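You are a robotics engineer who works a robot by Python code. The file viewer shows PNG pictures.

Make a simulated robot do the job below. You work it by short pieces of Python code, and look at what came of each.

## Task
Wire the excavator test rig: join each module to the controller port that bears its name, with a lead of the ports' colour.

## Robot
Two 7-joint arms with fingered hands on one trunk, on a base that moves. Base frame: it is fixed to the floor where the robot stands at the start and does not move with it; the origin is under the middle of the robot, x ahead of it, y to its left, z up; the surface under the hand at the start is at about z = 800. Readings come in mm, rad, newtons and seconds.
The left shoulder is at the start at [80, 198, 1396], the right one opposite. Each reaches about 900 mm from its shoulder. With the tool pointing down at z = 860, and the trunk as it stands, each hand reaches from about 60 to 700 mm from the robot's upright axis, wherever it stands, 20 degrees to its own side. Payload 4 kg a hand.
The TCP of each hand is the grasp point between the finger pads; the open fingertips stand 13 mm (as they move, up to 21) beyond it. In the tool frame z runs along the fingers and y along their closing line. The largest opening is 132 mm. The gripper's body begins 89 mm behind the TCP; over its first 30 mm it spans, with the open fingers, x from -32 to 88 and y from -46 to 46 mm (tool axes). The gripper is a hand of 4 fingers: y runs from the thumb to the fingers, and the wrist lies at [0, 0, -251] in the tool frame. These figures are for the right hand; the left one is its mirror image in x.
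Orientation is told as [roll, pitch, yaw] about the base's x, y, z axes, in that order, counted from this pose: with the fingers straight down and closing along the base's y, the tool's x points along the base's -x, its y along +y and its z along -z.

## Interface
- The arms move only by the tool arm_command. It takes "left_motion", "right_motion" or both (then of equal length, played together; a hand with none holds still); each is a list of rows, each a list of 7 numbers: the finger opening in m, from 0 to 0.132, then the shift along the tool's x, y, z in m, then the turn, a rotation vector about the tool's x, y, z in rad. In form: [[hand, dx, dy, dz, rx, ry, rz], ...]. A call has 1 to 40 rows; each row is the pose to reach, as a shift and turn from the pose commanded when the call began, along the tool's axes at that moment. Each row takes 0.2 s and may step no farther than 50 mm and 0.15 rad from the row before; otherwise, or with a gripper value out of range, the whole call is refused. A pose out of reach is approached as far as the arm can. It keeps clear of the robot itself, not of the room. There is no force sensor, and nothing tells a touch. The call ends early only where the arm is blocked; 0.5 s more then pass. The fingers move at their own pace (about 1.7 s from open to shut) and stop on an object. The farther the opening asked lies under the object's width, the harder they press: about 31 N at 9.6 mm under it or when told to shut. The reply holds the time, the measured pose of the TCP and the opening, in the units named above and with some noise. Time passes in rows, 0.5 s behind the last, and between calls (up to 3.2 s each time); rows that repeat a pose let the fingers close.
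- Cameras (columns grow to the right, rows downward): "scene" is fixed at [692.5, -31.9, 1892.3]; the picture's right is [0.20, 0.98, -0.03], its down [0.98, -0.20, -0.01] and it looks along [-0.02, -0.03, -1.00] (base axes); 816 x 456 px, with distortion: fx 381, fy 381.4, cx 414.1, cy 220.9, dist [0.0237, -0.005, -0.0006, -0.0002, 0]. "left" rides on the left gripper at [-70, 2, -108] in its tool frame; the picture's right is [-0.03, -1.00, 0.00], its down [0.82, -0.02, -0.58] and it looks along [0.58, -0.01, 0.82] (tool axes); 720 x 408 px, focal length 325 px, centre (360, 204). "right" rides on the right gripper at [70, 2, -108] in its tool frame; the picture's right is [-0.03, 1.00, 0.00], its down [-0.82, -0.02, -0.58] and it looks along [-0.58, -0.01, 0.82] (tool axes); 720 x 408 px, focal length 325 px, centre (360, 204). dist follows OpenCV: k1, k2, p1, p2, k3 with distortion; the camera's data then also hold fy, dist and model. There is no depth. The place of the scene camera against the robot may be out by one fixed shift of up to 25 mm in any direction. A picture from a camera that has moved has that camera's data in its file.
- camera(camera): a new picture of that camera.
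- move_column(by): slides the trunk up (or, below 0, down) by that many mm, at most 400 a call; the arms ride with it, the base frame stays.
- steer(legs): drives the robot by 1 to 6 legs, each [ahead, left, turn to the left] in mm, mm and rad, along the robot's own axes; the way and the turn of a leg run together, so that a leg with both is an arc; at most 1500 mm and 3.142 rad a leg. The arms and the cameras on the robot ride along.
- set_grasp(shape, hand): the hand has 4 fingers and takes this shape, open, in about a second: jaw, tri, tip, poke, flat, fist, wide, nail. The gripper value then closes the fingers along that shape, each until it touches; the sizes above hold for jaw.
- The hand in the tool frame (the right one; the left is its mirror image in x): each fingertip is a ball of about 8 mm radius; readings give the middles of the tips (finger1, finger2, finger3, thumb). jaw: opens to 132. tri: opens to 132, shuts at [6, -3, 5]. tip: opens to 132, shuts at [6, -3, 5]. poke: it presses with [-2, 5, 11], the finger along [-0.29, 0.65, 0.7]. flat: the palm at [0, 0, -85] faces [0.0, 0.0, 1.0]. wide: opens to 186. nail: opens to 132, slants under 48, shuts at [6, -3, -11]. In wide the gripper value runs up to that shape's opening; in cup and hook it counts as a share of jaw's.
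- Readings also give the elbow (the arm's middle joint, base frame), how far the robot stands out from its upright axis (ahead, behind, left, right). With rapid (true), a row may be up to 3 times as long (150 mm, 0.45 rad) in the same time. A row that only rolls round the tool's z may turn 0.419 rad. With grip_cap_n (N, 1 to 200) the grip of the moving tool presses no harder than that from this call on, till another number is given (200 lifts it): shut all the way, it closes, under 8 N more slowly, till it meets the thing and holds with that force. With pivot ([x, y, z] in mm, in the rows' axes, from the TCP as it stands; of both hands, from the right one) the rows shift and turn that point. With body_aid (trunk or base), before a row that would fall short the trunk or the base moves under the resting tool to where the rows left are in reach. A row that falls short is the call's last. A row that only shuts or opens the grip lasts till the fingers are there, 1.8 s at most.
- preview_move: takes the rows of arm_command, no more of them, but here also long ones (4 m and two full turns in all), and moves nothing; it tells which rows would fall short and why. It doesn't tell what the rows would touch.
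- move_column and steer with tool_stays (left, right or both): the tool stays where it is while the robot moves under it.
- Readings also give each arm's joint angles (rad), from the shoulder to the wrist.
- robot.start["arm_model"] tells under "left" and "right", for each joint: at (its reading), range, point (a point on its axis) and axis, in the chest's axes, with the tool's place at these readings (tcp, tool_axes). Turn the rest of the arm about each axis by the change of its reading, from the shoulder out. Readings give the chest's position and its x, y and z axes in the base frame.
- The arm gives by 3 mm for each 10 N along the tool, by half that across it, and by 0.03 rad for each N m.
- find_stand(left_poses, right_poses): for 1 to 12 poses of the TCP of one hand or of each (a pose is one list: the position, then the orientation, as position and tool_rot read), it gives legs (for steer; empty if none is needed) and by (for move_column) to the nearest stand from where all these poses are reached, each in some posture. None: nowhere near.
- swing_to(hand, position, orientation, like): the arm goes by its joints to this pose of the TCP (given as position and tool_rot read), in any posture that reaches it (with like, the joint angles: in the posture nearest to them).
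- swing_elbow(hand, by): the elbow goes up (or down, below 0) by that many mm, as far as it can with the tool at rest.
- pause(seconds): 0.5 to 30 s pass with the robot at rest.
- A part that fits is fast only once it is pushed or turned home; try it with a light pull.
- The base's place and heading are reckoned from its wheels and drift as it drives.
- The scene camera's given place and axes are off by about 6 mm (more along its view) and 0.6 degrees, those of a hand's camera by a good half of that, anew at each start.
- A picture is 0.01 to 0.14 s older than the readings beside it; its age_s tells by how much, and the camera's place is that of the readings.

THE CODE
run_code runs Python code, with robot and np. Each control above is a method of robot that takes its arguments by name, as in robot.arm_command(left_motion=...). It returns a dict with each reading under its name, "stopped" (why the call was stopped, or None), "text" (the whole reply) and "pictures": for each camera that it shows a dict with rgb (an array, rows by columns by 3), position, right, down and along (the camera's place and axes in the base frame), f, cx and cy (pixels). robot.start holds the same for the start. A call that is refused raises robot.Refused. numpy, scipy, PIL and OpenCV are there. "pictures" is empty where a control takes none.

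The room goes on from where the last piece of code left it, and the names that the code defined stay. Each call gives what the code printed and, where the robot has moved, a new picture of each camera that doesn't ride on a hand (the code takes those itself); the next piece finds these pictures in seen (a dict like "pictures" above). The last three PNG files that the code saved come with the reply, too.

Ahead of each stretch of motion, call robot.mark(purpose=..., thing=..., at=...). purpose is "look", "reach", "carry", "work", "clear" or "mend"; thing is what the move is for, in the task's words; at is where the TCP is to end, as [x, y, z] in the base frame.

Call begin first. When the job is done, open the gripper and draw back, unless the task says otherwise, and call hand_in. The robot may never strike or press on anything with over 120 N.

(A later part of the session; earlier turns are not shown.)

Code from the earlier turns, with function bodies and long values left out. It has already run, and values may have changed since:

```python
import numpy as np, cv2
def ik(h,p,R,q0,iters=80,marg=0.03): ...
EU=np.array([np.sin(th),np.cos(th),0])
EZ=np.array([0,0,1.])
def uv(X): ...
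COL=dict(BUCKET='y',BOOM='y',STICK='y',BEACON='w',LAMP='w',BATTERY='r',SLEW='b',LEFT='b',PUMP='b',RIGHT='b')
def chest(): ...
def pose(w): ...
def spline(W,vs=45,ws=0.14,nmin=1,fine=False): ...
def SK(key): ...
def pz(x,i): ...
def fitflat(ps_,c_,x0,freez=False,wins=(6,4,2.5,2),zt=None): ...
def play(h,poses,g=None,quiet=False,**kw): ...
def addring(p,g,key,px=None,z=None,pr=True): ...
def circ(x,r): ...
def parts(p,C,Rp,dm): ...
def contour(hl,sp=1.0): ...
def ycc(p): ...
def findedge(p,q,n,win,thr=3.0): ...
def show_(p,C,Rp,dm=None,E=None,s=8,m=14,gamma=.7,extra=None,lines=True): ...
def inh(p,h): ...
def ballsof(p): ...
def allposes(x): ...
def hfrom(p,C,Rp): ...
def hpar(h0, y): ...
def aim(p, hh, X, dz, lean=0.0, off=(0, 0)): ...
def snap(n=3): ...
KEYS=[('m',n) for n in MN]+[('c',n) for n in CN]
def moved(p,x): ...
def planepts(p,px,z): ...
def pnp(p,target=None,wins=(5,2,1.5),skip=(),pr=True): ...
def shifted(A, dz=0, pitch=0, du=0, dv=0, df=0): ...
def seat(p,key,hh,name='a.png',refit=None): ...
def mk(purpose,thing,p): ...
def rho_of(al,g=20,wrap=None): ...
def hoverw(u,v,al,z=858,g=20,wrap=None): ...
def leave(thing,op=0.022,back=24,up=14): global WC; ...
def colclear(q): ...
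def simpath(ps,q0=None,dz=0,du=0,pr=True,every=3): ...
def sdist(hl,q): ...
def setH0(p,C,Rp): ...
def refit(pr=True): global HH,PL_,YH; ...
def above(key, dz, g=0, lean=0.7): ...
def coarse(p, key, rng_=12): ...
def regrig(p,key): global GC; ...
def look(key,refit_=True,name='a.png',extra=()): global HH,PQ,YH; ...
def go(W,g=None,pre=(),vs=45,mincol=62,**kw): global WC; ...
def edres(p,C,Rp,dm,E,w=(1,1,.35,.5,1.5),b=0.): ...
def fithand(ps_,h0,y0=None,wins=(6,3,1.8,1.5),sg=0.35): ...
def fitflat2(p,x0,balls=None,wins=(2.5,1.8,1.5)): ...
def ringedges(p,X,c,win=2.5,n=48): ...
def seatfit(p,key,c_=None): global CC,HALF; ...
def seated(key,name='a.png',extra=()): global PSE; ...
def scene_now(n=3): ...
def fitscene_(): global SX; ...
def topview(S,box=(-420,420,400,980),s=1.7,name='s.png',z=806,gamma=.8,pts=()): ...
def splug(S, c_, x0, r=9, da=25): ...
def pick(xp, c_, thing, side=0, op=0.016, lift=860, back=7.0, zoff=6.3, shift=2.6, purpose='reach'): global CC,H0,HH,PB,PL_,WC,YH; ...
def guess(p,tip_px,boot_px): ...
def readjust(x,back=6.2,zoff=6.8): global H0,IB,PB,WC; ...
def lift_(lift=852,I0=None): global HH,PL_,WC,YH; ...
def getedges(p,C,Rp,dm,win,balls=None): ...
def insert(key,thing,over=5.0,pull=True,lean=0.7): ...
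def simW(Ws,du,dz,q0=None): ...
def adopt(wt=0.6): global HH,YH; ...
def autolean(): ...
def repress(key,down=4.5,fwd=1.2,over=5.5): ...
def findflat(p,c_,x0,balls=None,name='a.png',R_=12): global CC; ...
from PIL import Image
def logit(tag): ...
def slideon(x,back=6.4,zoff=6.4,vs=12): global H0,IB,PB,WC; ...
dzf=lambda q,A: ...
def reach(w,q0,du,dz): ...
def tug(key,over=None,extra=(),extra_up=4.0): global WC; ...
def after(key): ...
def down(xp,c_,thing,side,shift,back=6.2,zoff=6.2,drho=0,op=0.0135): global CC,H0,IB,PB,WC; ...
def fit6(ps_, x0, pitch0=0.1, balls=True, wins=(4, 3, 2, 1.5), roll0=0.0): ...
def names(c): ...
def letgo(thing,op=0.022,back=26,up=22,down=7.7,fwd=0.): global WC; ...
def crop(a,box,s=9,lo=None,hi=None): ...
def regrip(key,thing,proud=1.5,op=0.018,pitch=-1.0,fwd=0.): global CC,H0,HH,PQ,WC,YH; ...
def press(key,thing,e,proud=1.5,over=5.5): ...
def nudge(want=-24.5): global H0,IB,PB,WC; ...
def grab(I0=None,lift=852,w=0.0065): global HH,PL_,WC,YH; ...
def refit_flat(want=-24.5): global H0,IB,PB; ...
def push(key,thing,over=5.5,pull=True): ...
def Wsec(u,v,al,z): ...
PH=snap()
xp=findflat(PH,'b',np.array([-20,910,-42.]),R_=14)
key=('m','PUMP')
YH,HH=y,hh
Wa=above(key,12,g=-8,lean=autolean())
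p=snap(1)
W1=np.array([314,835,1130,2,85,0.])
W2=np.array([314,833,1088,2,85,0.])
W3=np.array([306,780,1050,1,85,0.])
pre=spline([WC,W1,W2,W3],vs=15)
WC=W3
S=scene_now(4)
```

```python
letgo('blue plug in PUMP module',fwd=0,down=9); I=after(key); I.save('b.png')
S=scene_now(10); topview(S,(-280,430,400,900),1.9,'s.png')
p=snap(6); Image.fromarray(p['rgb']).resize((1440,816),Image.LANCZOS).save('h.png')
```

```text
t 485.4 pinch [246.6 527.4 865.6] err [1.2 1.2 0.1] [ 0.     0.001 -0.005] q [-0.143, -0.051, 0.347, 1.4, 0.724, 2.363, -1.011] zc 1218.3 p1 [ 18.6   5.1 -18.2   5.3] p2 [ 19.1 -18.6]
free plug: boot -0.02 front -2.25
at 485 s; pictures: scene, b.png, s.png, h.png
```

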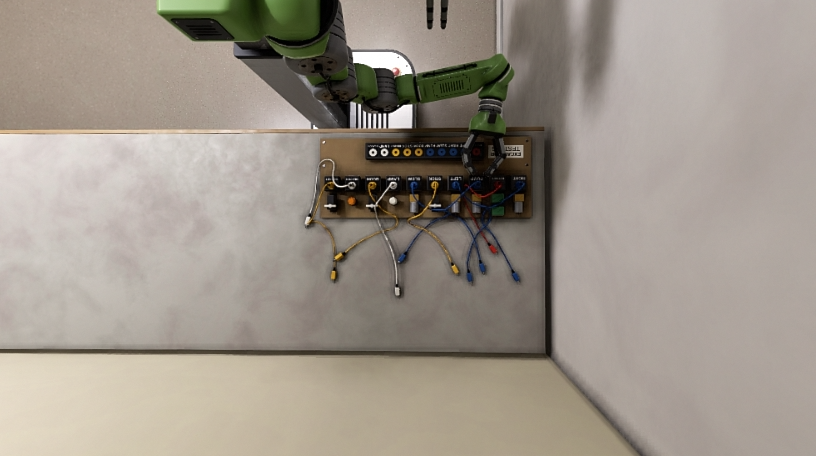

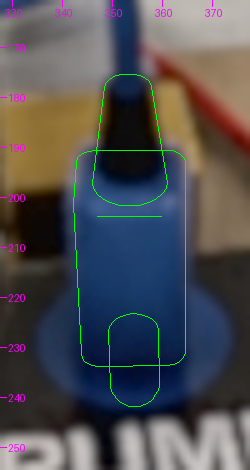

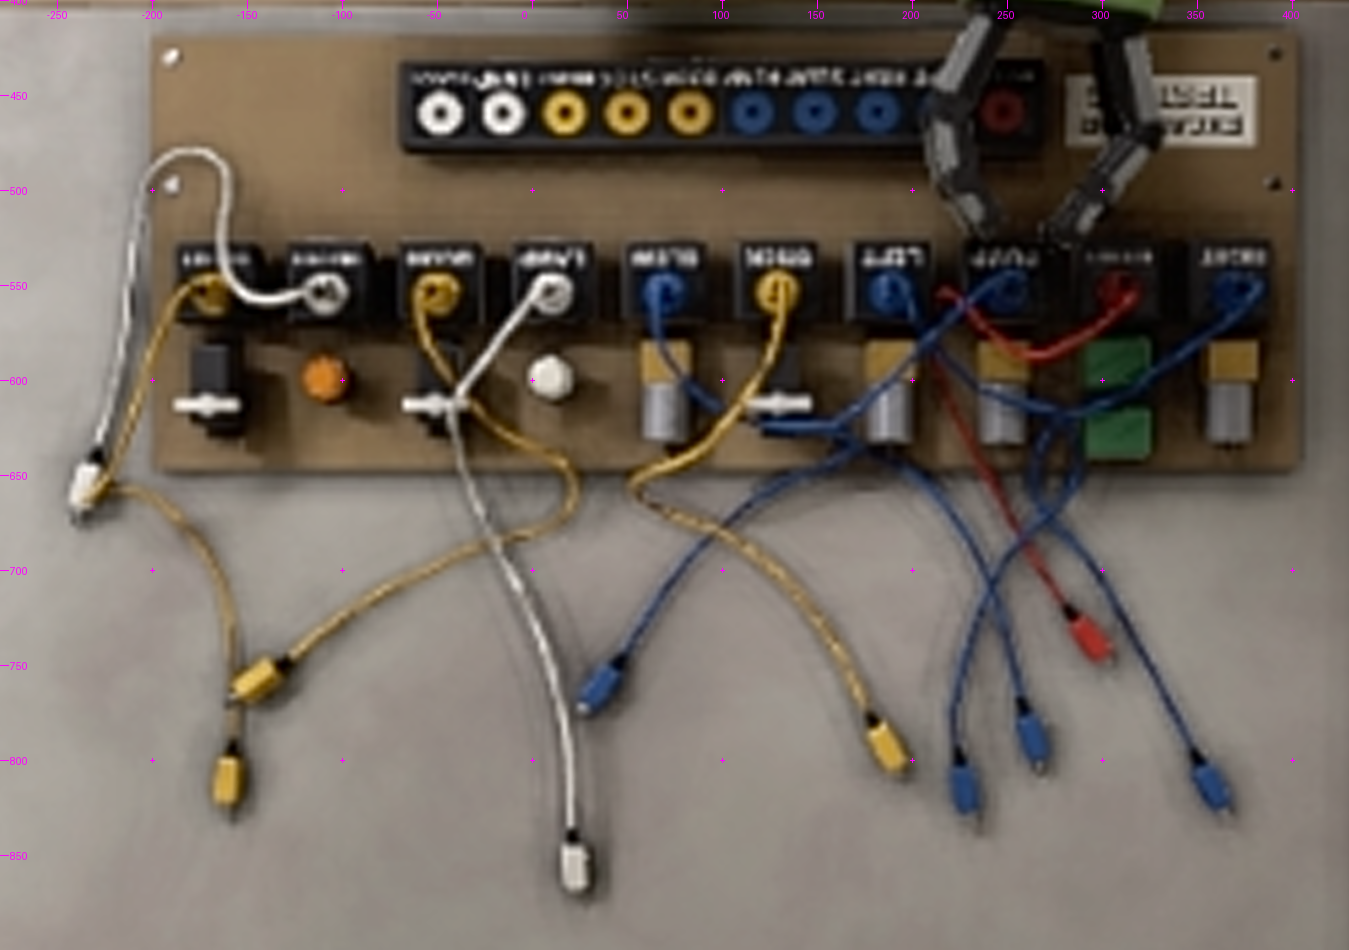

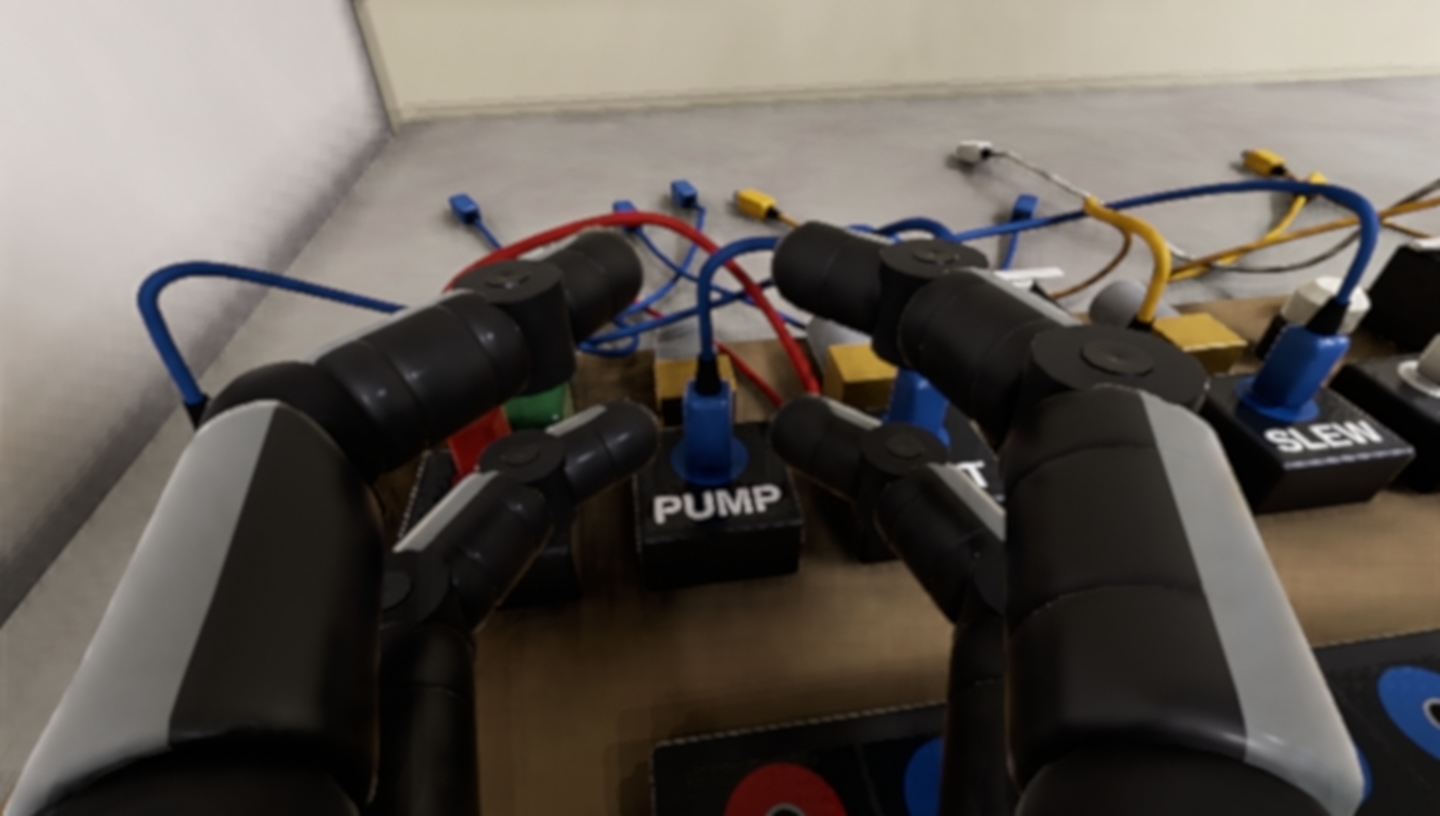

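```python
ENDS={}
for n,(c,x0) in dict(BEACON=('w',[-235,656,-15]),BUCKET=('y',[-160,811,0]),BOOM=('y',[-144,758,-58]),LAMP=('w',[23,855,8]),SLEW=('b',[37,760,-38]),STICK=('y',[187,793,28]),LEFT=('b',[228,814,15]),PUMP=('b',[264,788,17]),BATTERY=('r',[294,735,35]),RIGHT=('b',[358,814,32])).items():
    ENDS[n]=splug(S,c,np.array(x0,float),r=4,da=15); print(n,ENDS[n])
HHs=HH.copy(); HH=np.array([-23.3,0,7.3,0,0,0])
def feas(w,du,dz,q0s):
    c,H=chest(); p,R=pose(w); best=None
    for q0 in q0s:
        q=np.array(q0,float)
        for i in range(4): q,ep,er=ik('right',H.T@(p-c-EZ*dz-EU*du),H.T@R,q,marg=0.05)
        sc=ep+100*er
        if best is None or sc<best[0]-.5: best=(sc,q)
    return best
QV=[[1.2,0.5,0.4,1.0,2.2,2.4,x] for x in (-1.5,1.5)]; QH=[[-0.2,-0.4,0.4,1.5,0.8,2.2,-0.8]]
print('picks: feasible dz')
for n,x in ENDS.items():
    o=[]
    for du in (60,0,-100,-200,-300):
        ok=[dz for dz in (-50,0,50,100,150) if all(feas(hoverw(*x,z=z,g=10,wrap=False),du,dz,QV)[0]<1.5 for z in (806,846))]
        o.append('%d:%s'%(du,(ok[0],ok[-1]) if ok else '-'))
    print(n,o)
print('ports: Du from shoulder, yaw -> score,q6,col')
for dz in (0,60):
  for g in (-30,-24,0,24,30):
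    o=[]
    for D in (150,220,300,380,460,540):
        w=above(('c','BOOM'),-15,g=g,lean=0); sc,q=feas(w,w[0]-D+97,dz,QH); o.append('%d:%s q6 %.2f c%.0f'%(D,'ok' if sc<1.5 else 'NO',q[5],colclear(q)))
    print(dz,g,o)
HH=HHs
```

```text
BEACON [-235.  656.  -25.]
BUCKET [-160.  810.  -10.]
BOOM [-145.  757.  -63.]
LAMP [ 22.  856.    5.5]
SLEW [ 36.  760.  -40.5]
STICK [186.  793.   25.5]
LEFT [227. 814.  10.]
PUMP [263. 788.  17.]
BATTERY [293. 735.  40.]
RIGHT [357.  813.   29.5]
picks: feasible dz
BEACON ['60:-', '0:-', '-100:(0, 150)', '-200:(0, 150)', '-300:(0, 150)']
BUCKET ['60:-', '0:(-50, 150)', '-100:(-50, 150)', '-200:(-50, 150)', '-300:(-50, 150)']
BOOM ['60:(-50, 150)', '0:(-50, 150)', '-100:(-50, 150)', '-200:(-50, 150)', '-300:(-50, 150)']
LAMP ['60:(-50, 150)', '0:(-50, 150)', '-100:(-50, 150)', '-200:(-50, 100)', '-300:-']
SLEW ['60:(-50, 150)', '0:(-50, 150)', '-100:(-50, 150)', '-200:(-50, 150)', '-300:(-50, 50)']
STICK ['60:(-50, 150)', '0:(-50, 150)', '-100:(-50, 100)', '-200:-', '-300:-']
LEFT ['60:(-50, 150)', '0:(-50, 150)', '-100:(-50, 0)', '-200:-', '-300:-']
PUMP ['60:(-50, 150)', '0:(-50, 150)', '-100:(-50, 0)', '-200:-', '-300:-']
BATTERY ['60:(-50, 150)', '0:(-50, 150)', '-100:(-50, 50)', '-200:-', '-300:-']
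RIGHT ['60:(-50, 50)', '0:(-50, -50)', '-100:-', '-200:-', '-300:-']
ports: Du from shoulder, yaw -> score,q6,col
0 -30 ['150:NO q6 2.81 c68', '220:NO q6 2.81 c78', '300:NO q6 2.81 c115', '380:NO q6 2.81 c190', '460:NO q6 2.81 c215', '540:NO q6 2.80 c218']
0 -24 ['150:NO q6 2.81 c80', '220:NO q6 2.81 c82', '300:NO q6 2.81 c109', '380:NO q6 2.81 c185', '460:NO q6 2.81 c217', '540:NO q6 2.73 c217']
0 0 ['150:NO q6 2.81 c109', '220:NO q6 2.81 c112', '300:ok q6 2.58 c113', '380:ok q6 2.42 c141', '460:ok q6 2.32 c164', '540:NO q6 2.21 c205']
0 24 ['150:NO q6 2.81 c135', '220:ok q6 2.40 c125', '300:ok q6 2.00 c106', '380:ok q6 1.82 c105', '460:ok q6 1.72 c129', '540:ok q6 1.65 c156']
0 30 ['150:NO q6 2.81 c139', '220:ok q6 2.30 c129', '300:ok q6 1.85 c106', '380:ok q6 1.67 c99', '460:ok q6 1.56 c118', '540:ok q6 1.50 c149']
60 -30 ['150:NO q6 2.81 c78', '220:NO q6 2.81 c91', '300:NO q6 2.81 c147', '380:NO q6 2.81 c205', '460:NO q6 2.81 c214', '540:NO q6 2.81 c188']
60 -24 ['150:NO q6 2.81 c86', '220:NO q6 2.81 c91', '300:NO q6 2.81 c139', '380:ok q6 2.81 c202', '460:NO q6 2.81 c217', '540:NO q6 2.29 c213']
60 0 ['150:NO q6 2.81 c111', '220:ok q6 2.81 c111', '300:ok q6 2.56 c121', '380:ok q6 2.40 c148', '460:ok q6 2.28 c177', '540:NO q6 2.06 c216']
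60 24 ['150:NO q6 2.81 c136', '220:ok q6 2.38 c126', '300:ok q6 2.00 c107', '380:ok q6 1.82 c112', '460:ok q6 1.72 c141', '540:ok q6 1.67 c166']
60 30 ['150:NO q6 2.81 c150', '220:ok q6 2.28 c129', '300:ok q6 1.86 c106', '380:ok q6 1.67 c105', '460:ok q6 1.57 c129', '540:ok q6 1.51 c157']
at 485 s; pictures: none, as the robot has not moved
```

```python
HHs=HH.copy(); HH=np.array([-23.3,0,7.3,0,0,0])
QH2=[[-0.2,-0.4,0.4,1.5,0.8,2.2,-0.8],[-0.3,0.3,0.9,0.8,0.5,2.2,-1.2],[0.0,-0.6,1.2,0.8,0.5,2.2,-1.2]]
for dz in (100,150,200,240):
  for g in (-28,-20,28):
    o=[]
    for D in (60,140,220,300,380):
        w=above(('c','BOOM'),-15,g=g,lean=0); sc,q=feas(w,w[0]-D+97,dz,QH2); o.append('%d:%s q4 %.1f q6 %.2f c%.0f'%(D,'ok' if sc<1.5 else 'NO',q[3],q[5],colclear(q)))
    print(dz,g,o)
HH=HHs
print([(k[1],uv(SK(k)).round(1)) for k in KEYS if k[0]=='c'])
```

```text
100 -28 ['60:NO q4 1.9 q6 2.81 c66', '140:NO q4 0.1 q6 2.81 c85', '220:NO q4 0.1 q6 2.81 c111', '300:NO q4 0.1 q6 2.70 c204', '380:NO q4 0.1 q6 2.81 c211']
100 -20 ['60:NO q4 1.9 q6 2.81 c78', '140:NO q4 0.1 q6 2.81 c97', '220:NO q4 0.1 q6 2.81 c105', '300:NO q4 0.1 q6 2.81 c151', '380:NO q4 0.3 q6 2.68 c199']
100 28 ['60:NO q4 0.1 q6 2.81 c165', '140:NO q4 0.9 q6 2.81 c153', '220:ok q4 1.6 q6 2.30 c128', '300:ok q4 1.4 q6 1.91 c108', '380:ok q4 1.3 q6 1.73 c114']
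150 -28 ['60:NO q4 1.6 q6 2.81 c88', '140:NO q4 1.3 q6 2.81 c151', '220:NO q4 0.1 q6 2.81 c151', '300:NO q4 0.1 q6 2.81 c176', '380:NO q4 1.8 q6 2.81 c180']
150 -20 ['60:NO q4 1.6 q6 2.81 c89', '140:NO q4 1.4 q6 2.81 c129', '220:NO q4 1.1 q6 2.81 c165', '300:ok q4 0.3 q6 2.66 c182', '380:NO q4 0.6 q6 2.55 c197']
150 28 ['60:NO q4 1.7 q6 2.81 c140', '140:ok q4 0.3 q6 2.78 c159', '220:ok q4 1.4 q6 2.27 c129', '300:ok q4 1.3 q6 1.91 c113', '380:ok q4 1.1 q6 1.74 c128']
200 -28 ['60:NO q4 0.5 q6 2.81 c165', '140:NO q4 0.5 q6 2.81 c174', '220:NO q4 0.2 q6 2.73 c170', '300:NO q4 0.4 q6 2.78 c198', '380:NO q4 1.2 q6 2.81 c187']
200 -20 ['60:ok q4 0.1 q6 2.81 c119', '140:ok q4 0.2 q6 2.77 c126', '220:ok q4 0.3 q6 2.62 c167', '300:NO q4 0.3 q6 2.41 c191', '380:NO q4 1.5 q6 2.81 c166']
200 28 ['60:NO q4 0.1 q6 2.81 c144', '140:ok q4 0.5 q6 2.78 c159', '220:ok q4 1.1 q6 2.22 c128', '300:ok q4 1.0 q6 1.91 c125', '380:ok q4 0.8 q6 1.76 c147']
240 -28 ['60:NO q4 0.7 q6 2.81 c159', '140:NO q4 0.4 q6 2.53 c177', '220:NO q4 0.5 q6 2.63 c184', '300:NO q4 1.0 q6 2.81 c160', '380:NO q4 1.5 q6 -2.81 c168']
240 -20 ['60:ok q4 0.2 q6 2.63 c130', '140:ok q4 0.3 q6 2.50 c165', '220:NO q4 0.1 q6 2.35 c180', '300:NO q4 0.4 q6 2.51 c184', '380:NO q4 0.1 q6 2.81 c210']
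240 28 ['60:NO q4 0.3 q6 2.81 c142', '140:ok q4 0.8 q6 2.79 c149', '220:ok q4 0.9 q6 2.16 c131', '300:ok q4 0.7 q6 1.91 c144', '380:NO q4 0.4 q6 1.80 c167']
[('BEACON', array([-44.1, 464.8, 832.7])), ('LAMP', array([-12.1, 464.7, 832.7])), ('BUCKET', array([ 20. , 464.6, 832.7])), ('STICK', array([ 52. , 464.5, 832.7])), ('BOOM', array([ 84. , 464.4, 832.7])), ('PUMP', array([116.1, 464.3, 832.7])), ('SLEW', array([148.1, 464.2, 832.7])), ('RIGHT', array([180.1, 464.1, 832.7])), ('LEFT', array([212.2, 464. , 832.7])), ('BATTERY', array([244.2, 463.9, 832.7]))]
at 485 s; pictures: none, as the robot has not moved
```

```python
def toend(name,vias,z=848,g=10,op=0.018,wrap=False,mincol=55):
    global PH,xp,key
    x0=ENDS[name]; c=COL[name]; Wh=hoverw(*x0,z=z,g=g,wrap=wrap); r=Wh[5]; r0=WC[5]
    path=[list(v[:5])+[r0+(r-r0)*v[5]] for v in vias]+[Wh]
    mk('reach','free end of the %s lead'%name,pose(Wh)[0]); go(path,op,mincol=mincol)
    PH=snap(); xp=findflat(PH,c,x0,R_=8); key=('c',name)
toend('BATTERY',[[248,535,935,-5,82,.03],[262,620,965,2,55,.3],[282,705,920,8,20,.72]])
```

```text
t 491.0 pinch [289.6 731.5 847.7] err [ 1.1  1.9 -0.2] [0.001 0.005 0.002] q [0.801, 0.696, 0.073, 1.272, 1.895, 2.806, 0.398] zc 1223.3 p1 [ 17.9   5.8 -17.2   5.2] p2 [ 17.8 -16.9]
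plug [293.1 734.5  38.4] edges [105, 32, 26, 12, 6] res 0.27 OK
at 491 s; pictures: scene, a.png
```

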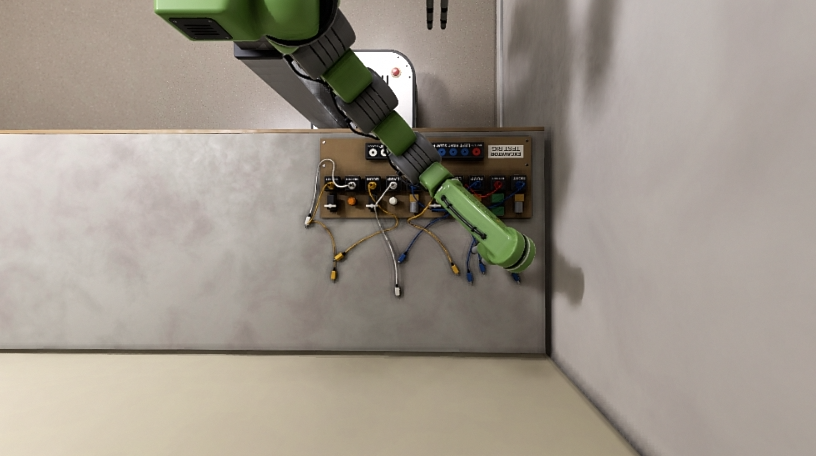

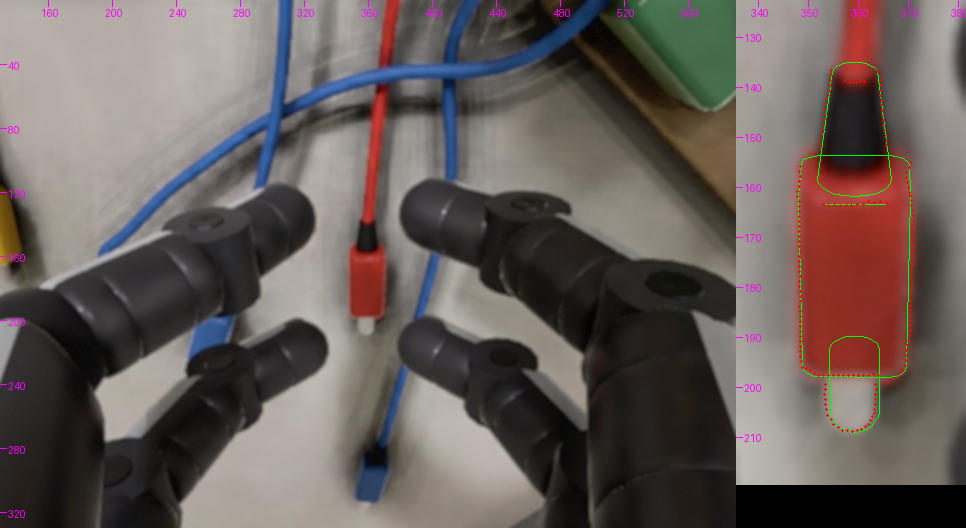

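```python
pick(xp,'r','free end of the BATTERY lead',side=+1,back=5.0,zoff=6.2,shift=1.0,lift=845)
p=snap(); Image.fromarray(p['rgb']).save('h.png')
```

```text
t 492.7 pinch [288.7 731.2 810. ] err [-0.5 -0.   2.7] [-0.001 -0.003  0.001] q [0.801, 0.7, -0.04, 1.299, 2.115, 2.552, 0.646] zc 1223.4 p1 [ 13.9   4.7 -14.3   5.3] p2 [ 13.1 -13. ]
on table [292.1 736.3  36.8] H0 [-23.5  -0.4   7.7] 1.5 zfit 8.5
t 494.5 pinch [289.5 731.5 845.7] err [0.4 0.3 0.7] [ 0.001 -0.002  0.001] q [0.799, 0.691, 0.063, 1.292, 1.918, 2.782, 0.449] zc 1223.3 p1 [ 10.7   4.9 -11.4   5.5] p2 [ 7.2 -7.8]
in hand [-0.41  0.01 -0.28] [-0.4  2.7 -2.3] [56, 30, 17, 12, 6]
at 495 s; pictures: scene, a.png, h.png
```

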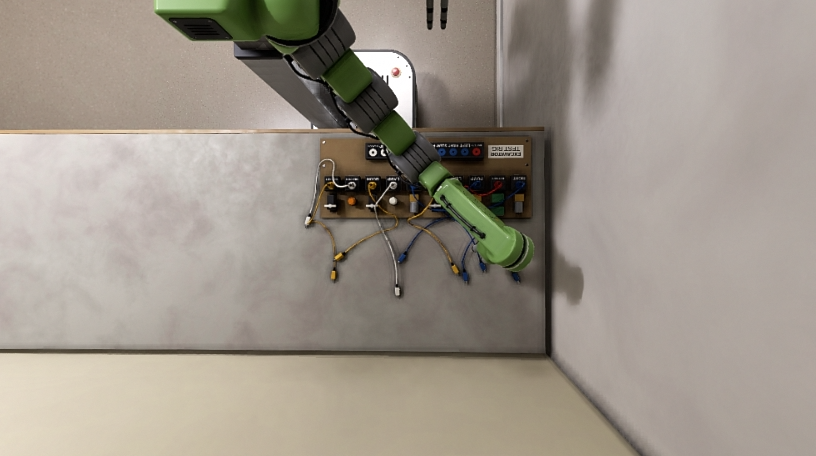

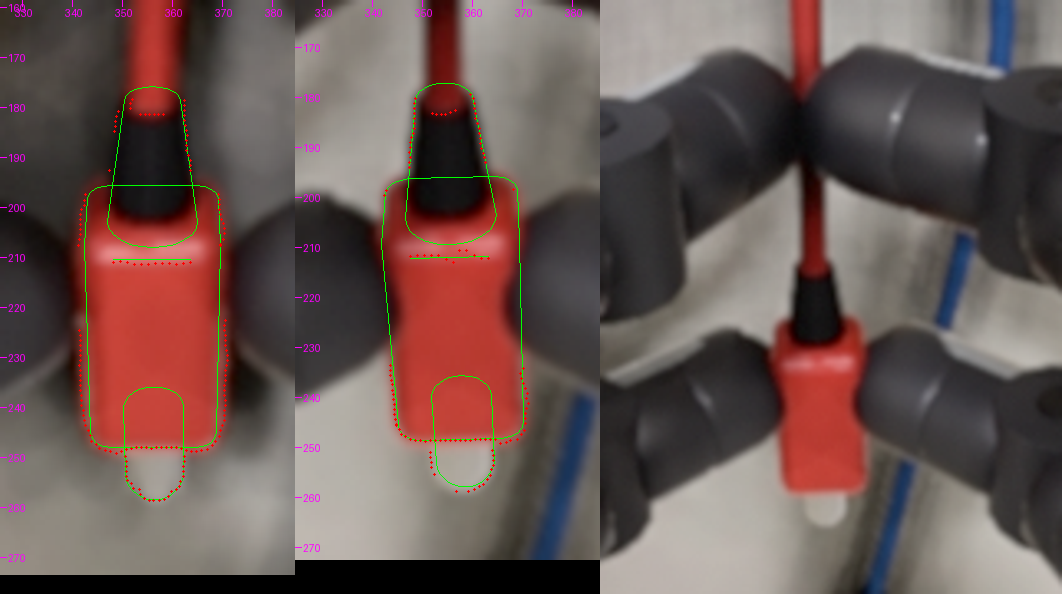

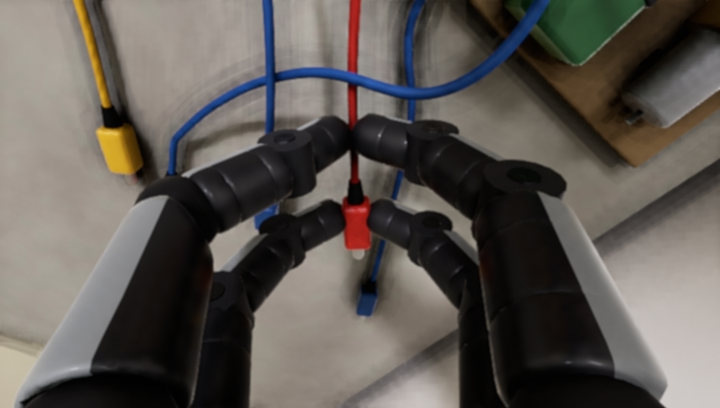

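```python
Wa=above(key,12,g=30,lean=autolean()); print(Wa,WC)
p1=[[335,745,905,14,15,-152],[362,735,1000,18,38,-145],[364,715,1070,20,52,-132]]
ps=spline([WC]+p1,vs=28); print(len(ps),simpath(ps,every=3)[1:])
mk('carry','free end of the BATTERY lead',pose(Wa)[0]); go(p1,vs=28,mincol=55)
S=scene_now(2); topview(S,(50,480,450,950),2,'s.png'); p=snap(1); Image.fromarray(p['rgb']).save('h.png')
```

```text
[243.082 461.761 871.116  30.     87.29    0.   ] [ 289.185  731.179  845.      10.       0.    -151.644]
0 [0.78 0.72 0.05 1.3  1.94 2.73 0.49] dq 0.06 col 193 elb [ 83. 508. 999.] wr [ 286.  710. 1111.] 
3 [0.66 0.7  0.08 1.46 1.91 2.53 0.59] dq 0.07 col 193 elb [ 102.  486. 1000.] wr [ 309.  647. 1161.] 
6 [0.55 0.6  0.15 1.68 1.83 2.34 0.53] dq 0.07 col 188 elb [106. 454. 987.] wr [ 298.  572. 1195.] 
9 [0.47 0.54 0.22 1.82 1.77 2.23 0.33] dq 0.04 col 184 elb [106. 434. 981.] wr [ 280.  523. 1218.] 
10 (np.int64(0), np.float64(183.7661751959418), np.float64(980.8788028528385))
t 497.6 pinch [ 365.1  715.6 1072.4] err [1.1 0.6 2.4] [-0.002  0.002 -0.001] q [0.471, 0.518, 0.257, 1.798, 1.77, 2.225, 0.325] zc 1223.3 p1 [ 10.7   4.9 -11.4   5.5] p2 [ 7.2 -7.8]
at 498 s; pictures: scene, s.png, h.png
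```

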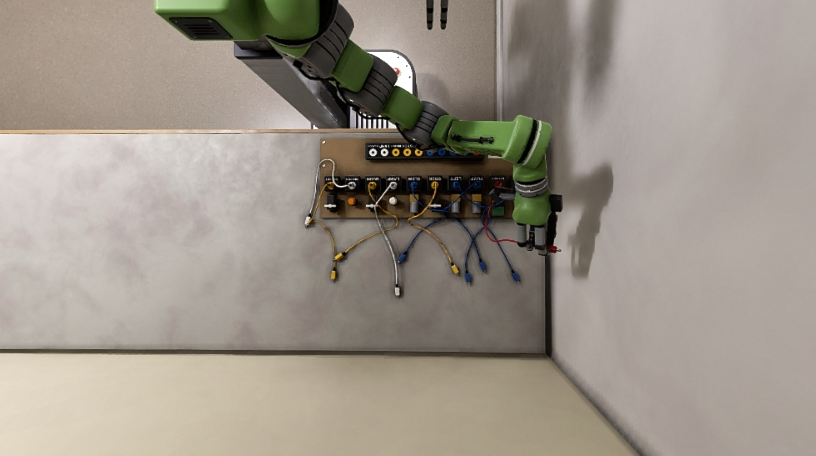

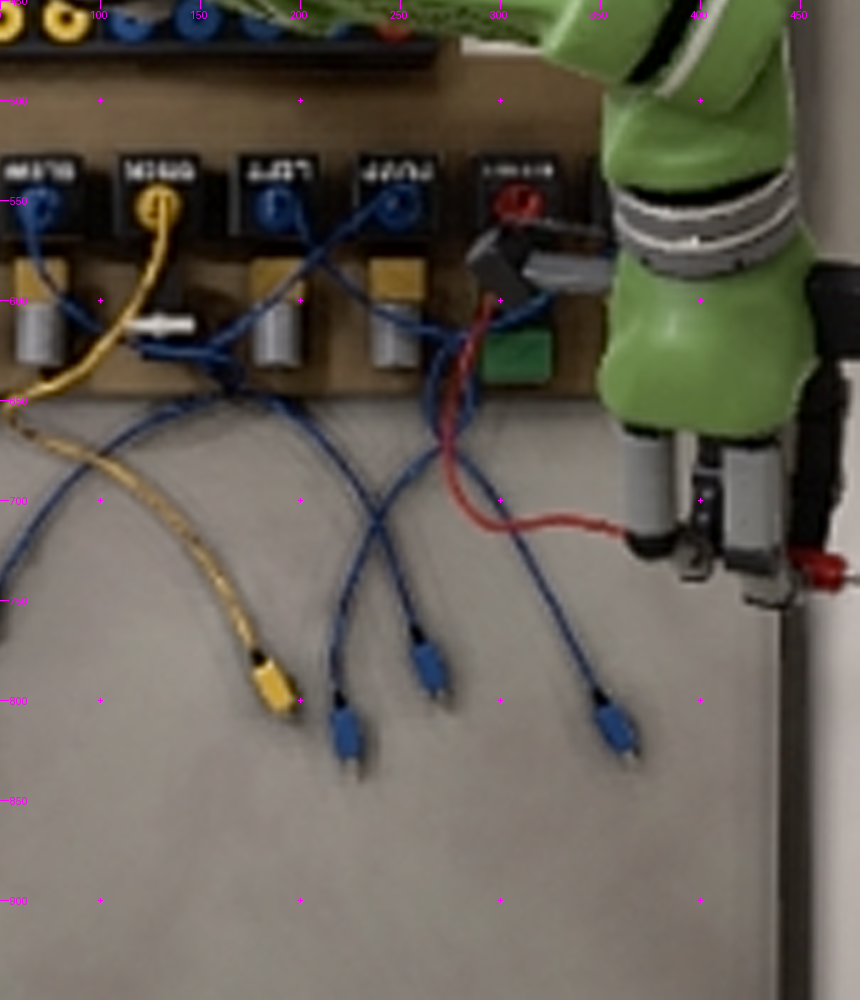

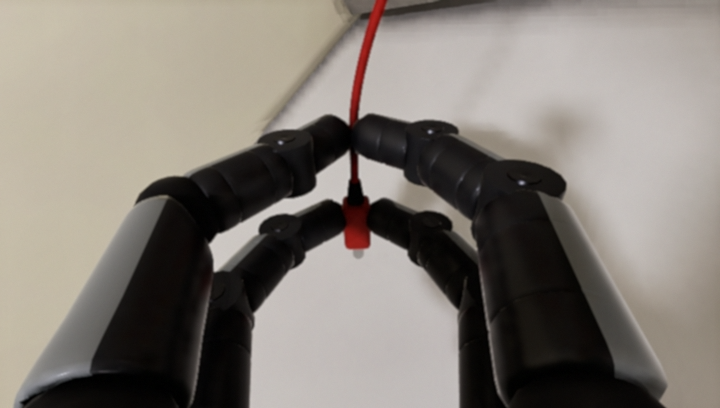

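```python
p2=[[350,640,1045,18,66,-78],[325,540,1015,20,82,-18],[280,472,962,26,87,0],[246,460,905,30,Wa[4],0],Wa]
ps=spline([WC]+p2,vs=30); print(len(ps),simpath(ps,every=3)[1:])
go(p2,vs=30,mincol=55)
look(key)
S=scene_now(4); topview(S,(50,450,380,900),2,'s.png')
```

```text
0 [0.46 0.49 0.26 1.81 1.77 2.2  0.28] dq 0.05 col 181 elb [102. 428. 977.] wr [ 278.  515. 1213.] 
3 [0.37 0.37 0.28 1.89 1.71 2.07 0.  ] dq 0.09 col 172 elb [ 82. 399. 954.] wr [ 271.  473. 1185.] 
6 [ 0.27  0.25  0.29  1.95  1.65  1.96 -0.26] dq 0.09 col 162 elb [ 58. 373. 935.] wr [ 263.  431. 1157.] 
9 [ 0.17  0.15  0.29  1.99  1.56  1.85 -0.52] dq 0.08 col 154 elb [ 33. 352. 921.] wr [ 255.  390. 1129.] 
12 [ 0.05  0.06  0.29  2.01  1.45  1.77 -0.77] dq 0.08 col 146 elb [  6. 335. 910.] wr [ 247.  348. 1100.] 
15 [-0.11 -0.05  0.27  2.02  1.28  1.75 -0.98] dq 0.07 col 133 elb [-34. 323. 899.] wr [ 228.  294. 1058.] 
18 [-0.32 -0.25  0.2   2.07  1.13  1.78 -1.01] dq 0.07 col 112 elb [-109.  334.  891.] wr [167. 243. 992.] 
21 [-0.4  -0.38  0.08  2.05  1.09  1.76 -0.73] dq 0.10 col 101 elb [-166.  360.  896.] wr [116. 240. 914.] 
22 [-0.4  -0.37  0.06  2.02  1.09  1.75 -0.68] dq 0.05 col 101 elb [-168.  360.  896.] wr [115. 241. 901.] 
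23 (np.int64(0), np.float64(100.81683231558993), np.float64(890.9141666929524))
t 502.6 pinch [242.4 461.9 871.9] err [-0.7  0.   0.8] [-0.003  0.003 -0.003] q [-0.407, -0.398, 0.113, 1.993, 1.086, 1.763, -0.691] zc 1221.3 p1 [ 10.7   4.9 -11.4   5.5] p2 [ 6.1 -7.1]
pnp d [ 0.43 -0.33  1.2 ] rot [0.    0.006 0.   ] {'mSTICK': (39, np.float64(-0.02)), 'mPUMP': (14, np.float64(-0.05)), 'mBATTERY': (36, np.float64(-0.0)), 'cLEFT': (48, np.float64(-0.2)), 'cBATTERY': (48, np.float64(-0.15))} med 0.10
refit [-0.51 -0.14 -0.35] [ 0.4  2.4 -1.4] tip moves [-0.13 -0.63 -0.19]
tip-socket [-0.34 -0.37 13.94] axis [-0.8  0.3]
at 506 s; pictures: scene, a.png, s.png
```

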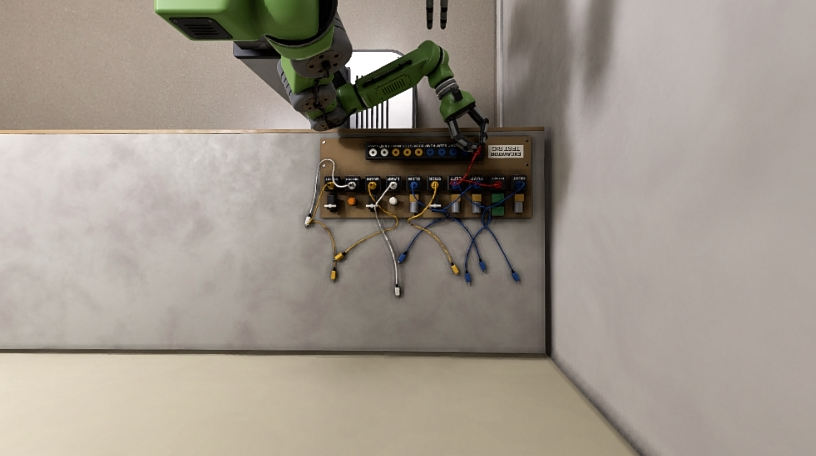

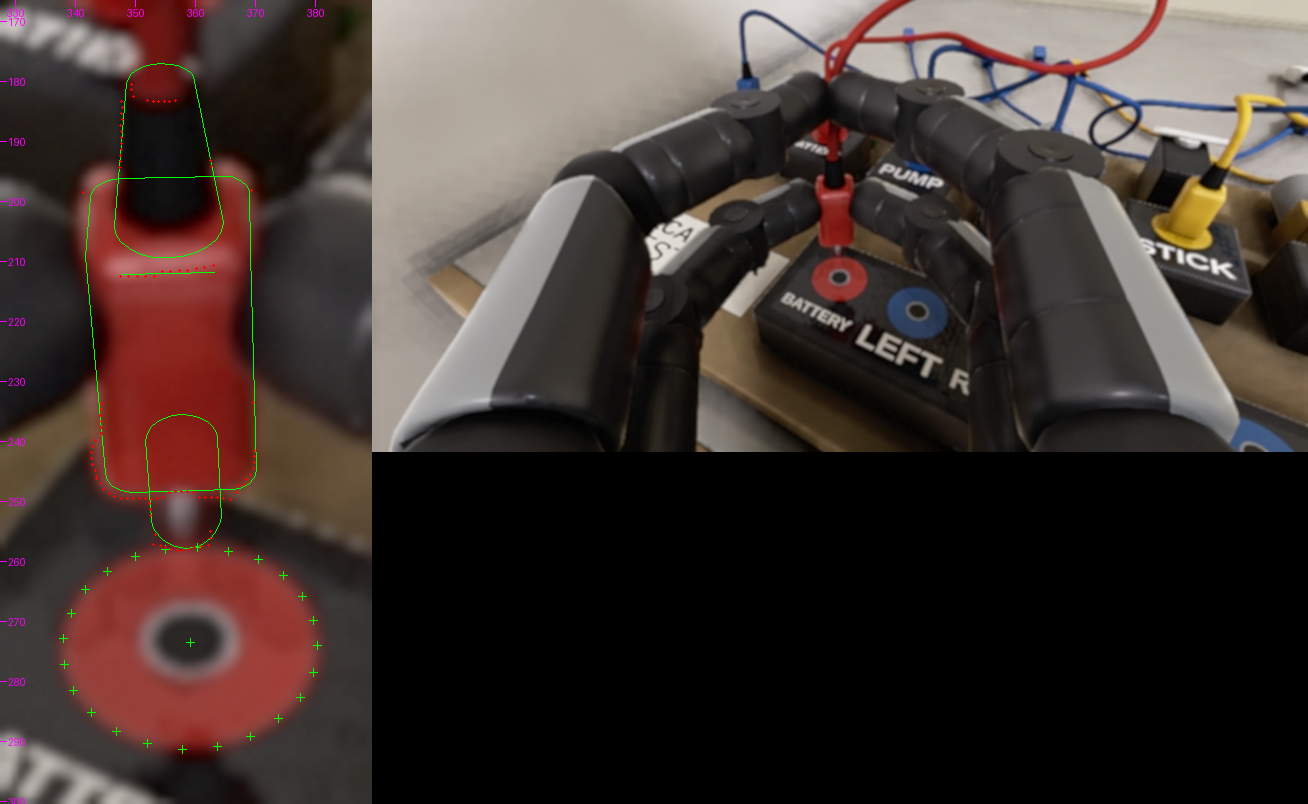

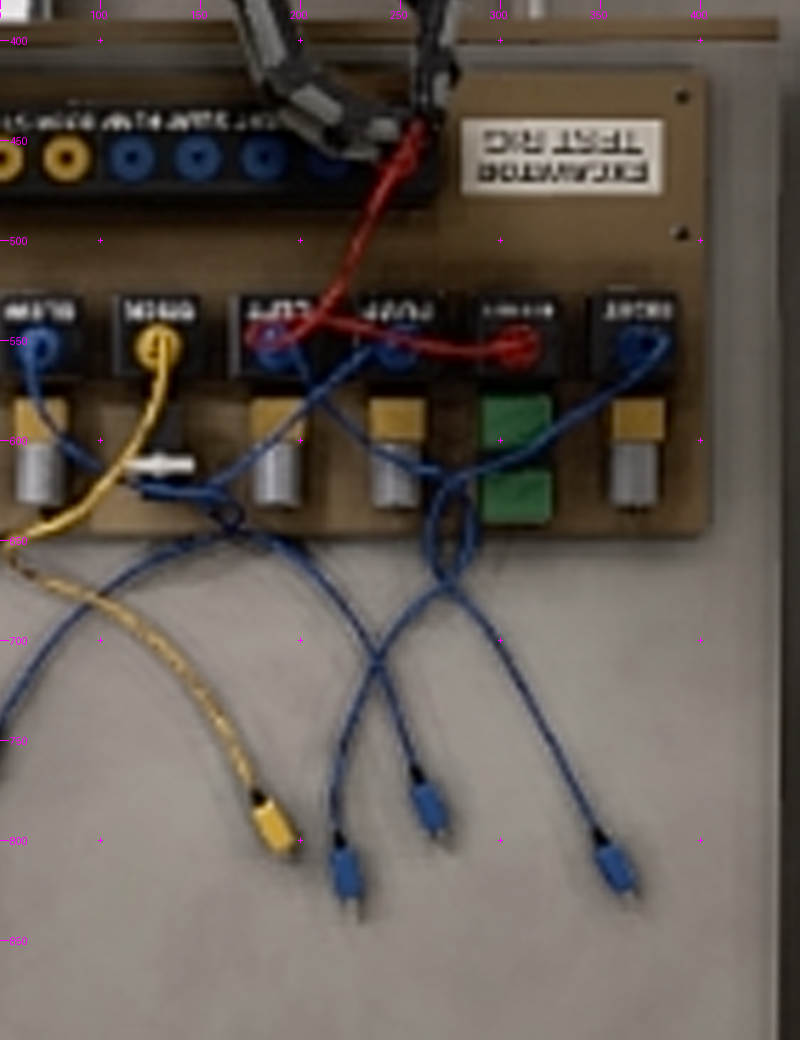

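```python
adopt(0.5); print(autolean()); insert(key,'red plug in controller port BATTERY',over=6.0,lean=autolean())
```

```text
0.0
t 510.7 pinch [243.7 461.4 859.5] err [ 0.8 -0.9 -0.2] [-0.002 -0.004 -0.001] q [-0.403, -0.387, 0.099, 1.962, 1.087, 1.754, -0.654] zc 1221.3 p1 [ 10.7   4.9 -11.4   5.5] p2 [ 6.1 -7.1]
pnp d [0.2  0.63 1.59] rot [ 0.001  0.003 -0.001] {'mSTICK': (39, np.float64(-0.04)), 'cPUMP': (20, np.float64(-0.14)), 'cLEFT': (34, np.float64(-0.17)), 'cBATTERY': (40, np.float64(-0.12))} med 0.10
tip-socket [ 1.27 -0.18  1.89] axis [-0.  -0.2]
t 512.9 pinch [241.7 461.8 848.7] err [-0.1 -0.9  6. ] [-0.004  0.011  0.003] q [-0.401, -0.384, 0.087, 1.937, 1.093, 1.747, -0.614] zc 1221.0 p1 [  9.7   4.8 -10.6   4.4] p2 [ 1.8 -4.7]
hand: tip if no slip [ 0.34 -0.11 -9.31]  boot -0.29 front 1.35 rings 5
t 514.0 pinch [241.3 462.6 849.7] err [-0.3  0.1 -2.3] [-0.001  0.002 -0.003] q [-0.403, -0.393, 0.096, 1.951, 1.101, 1.752, -0.639] zc 1222.2 p1 [ 11.2   5.1 -12.3   5.8] p2 [ 3.3 -6.8]
hand: tip if no slip [-0.19  0.16 -7.68]  boot 1.60 front 2.35 rings 5
push gave 5.9, pull gives -1.9
at 514 s; pictures: scene, a.png
```

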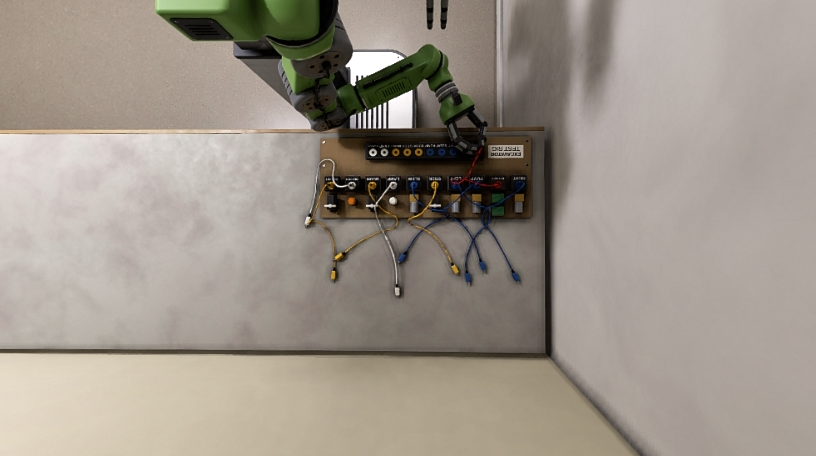

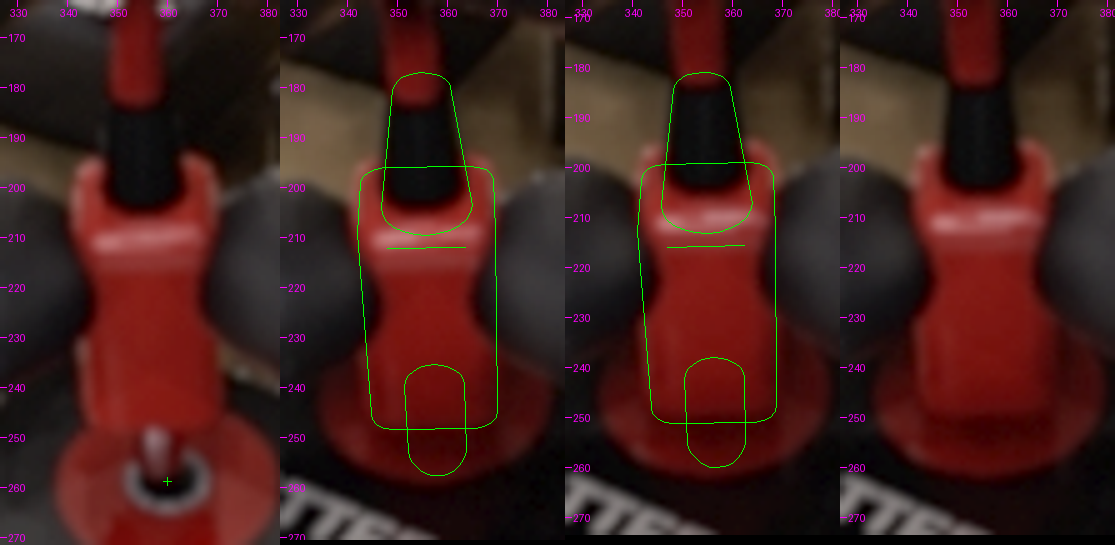

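```python
letgo('red plug in controller port BATTERY',op=0.02,fwd=0,down=9); I=after(key); I.save('b.png')
S=scene_now(6); topview(S,(50,450,380,900),2,'s.png')
p=snap(4); Image.fromarray(p['rgb']).resize((1080,612),Image.LANCZOS).save('h.png')
```

```text
t 516.5 pinch [227.9 438.9 867.9] err [-0.7 -1.  -0.3] [ 0.001  0.001 -0.002] q [-0.515, -0.419, 0.136, 2.011, 1.042, 1.915, -0.778] zc 1221.4 p1 [ 18.5   5.9 -18.3   5.6] p2 [ 17.5 -16.9]
free plug: boot 0.45 front 1.85
at 516 s; pictures: scene, b.png, s.png, h.png
```

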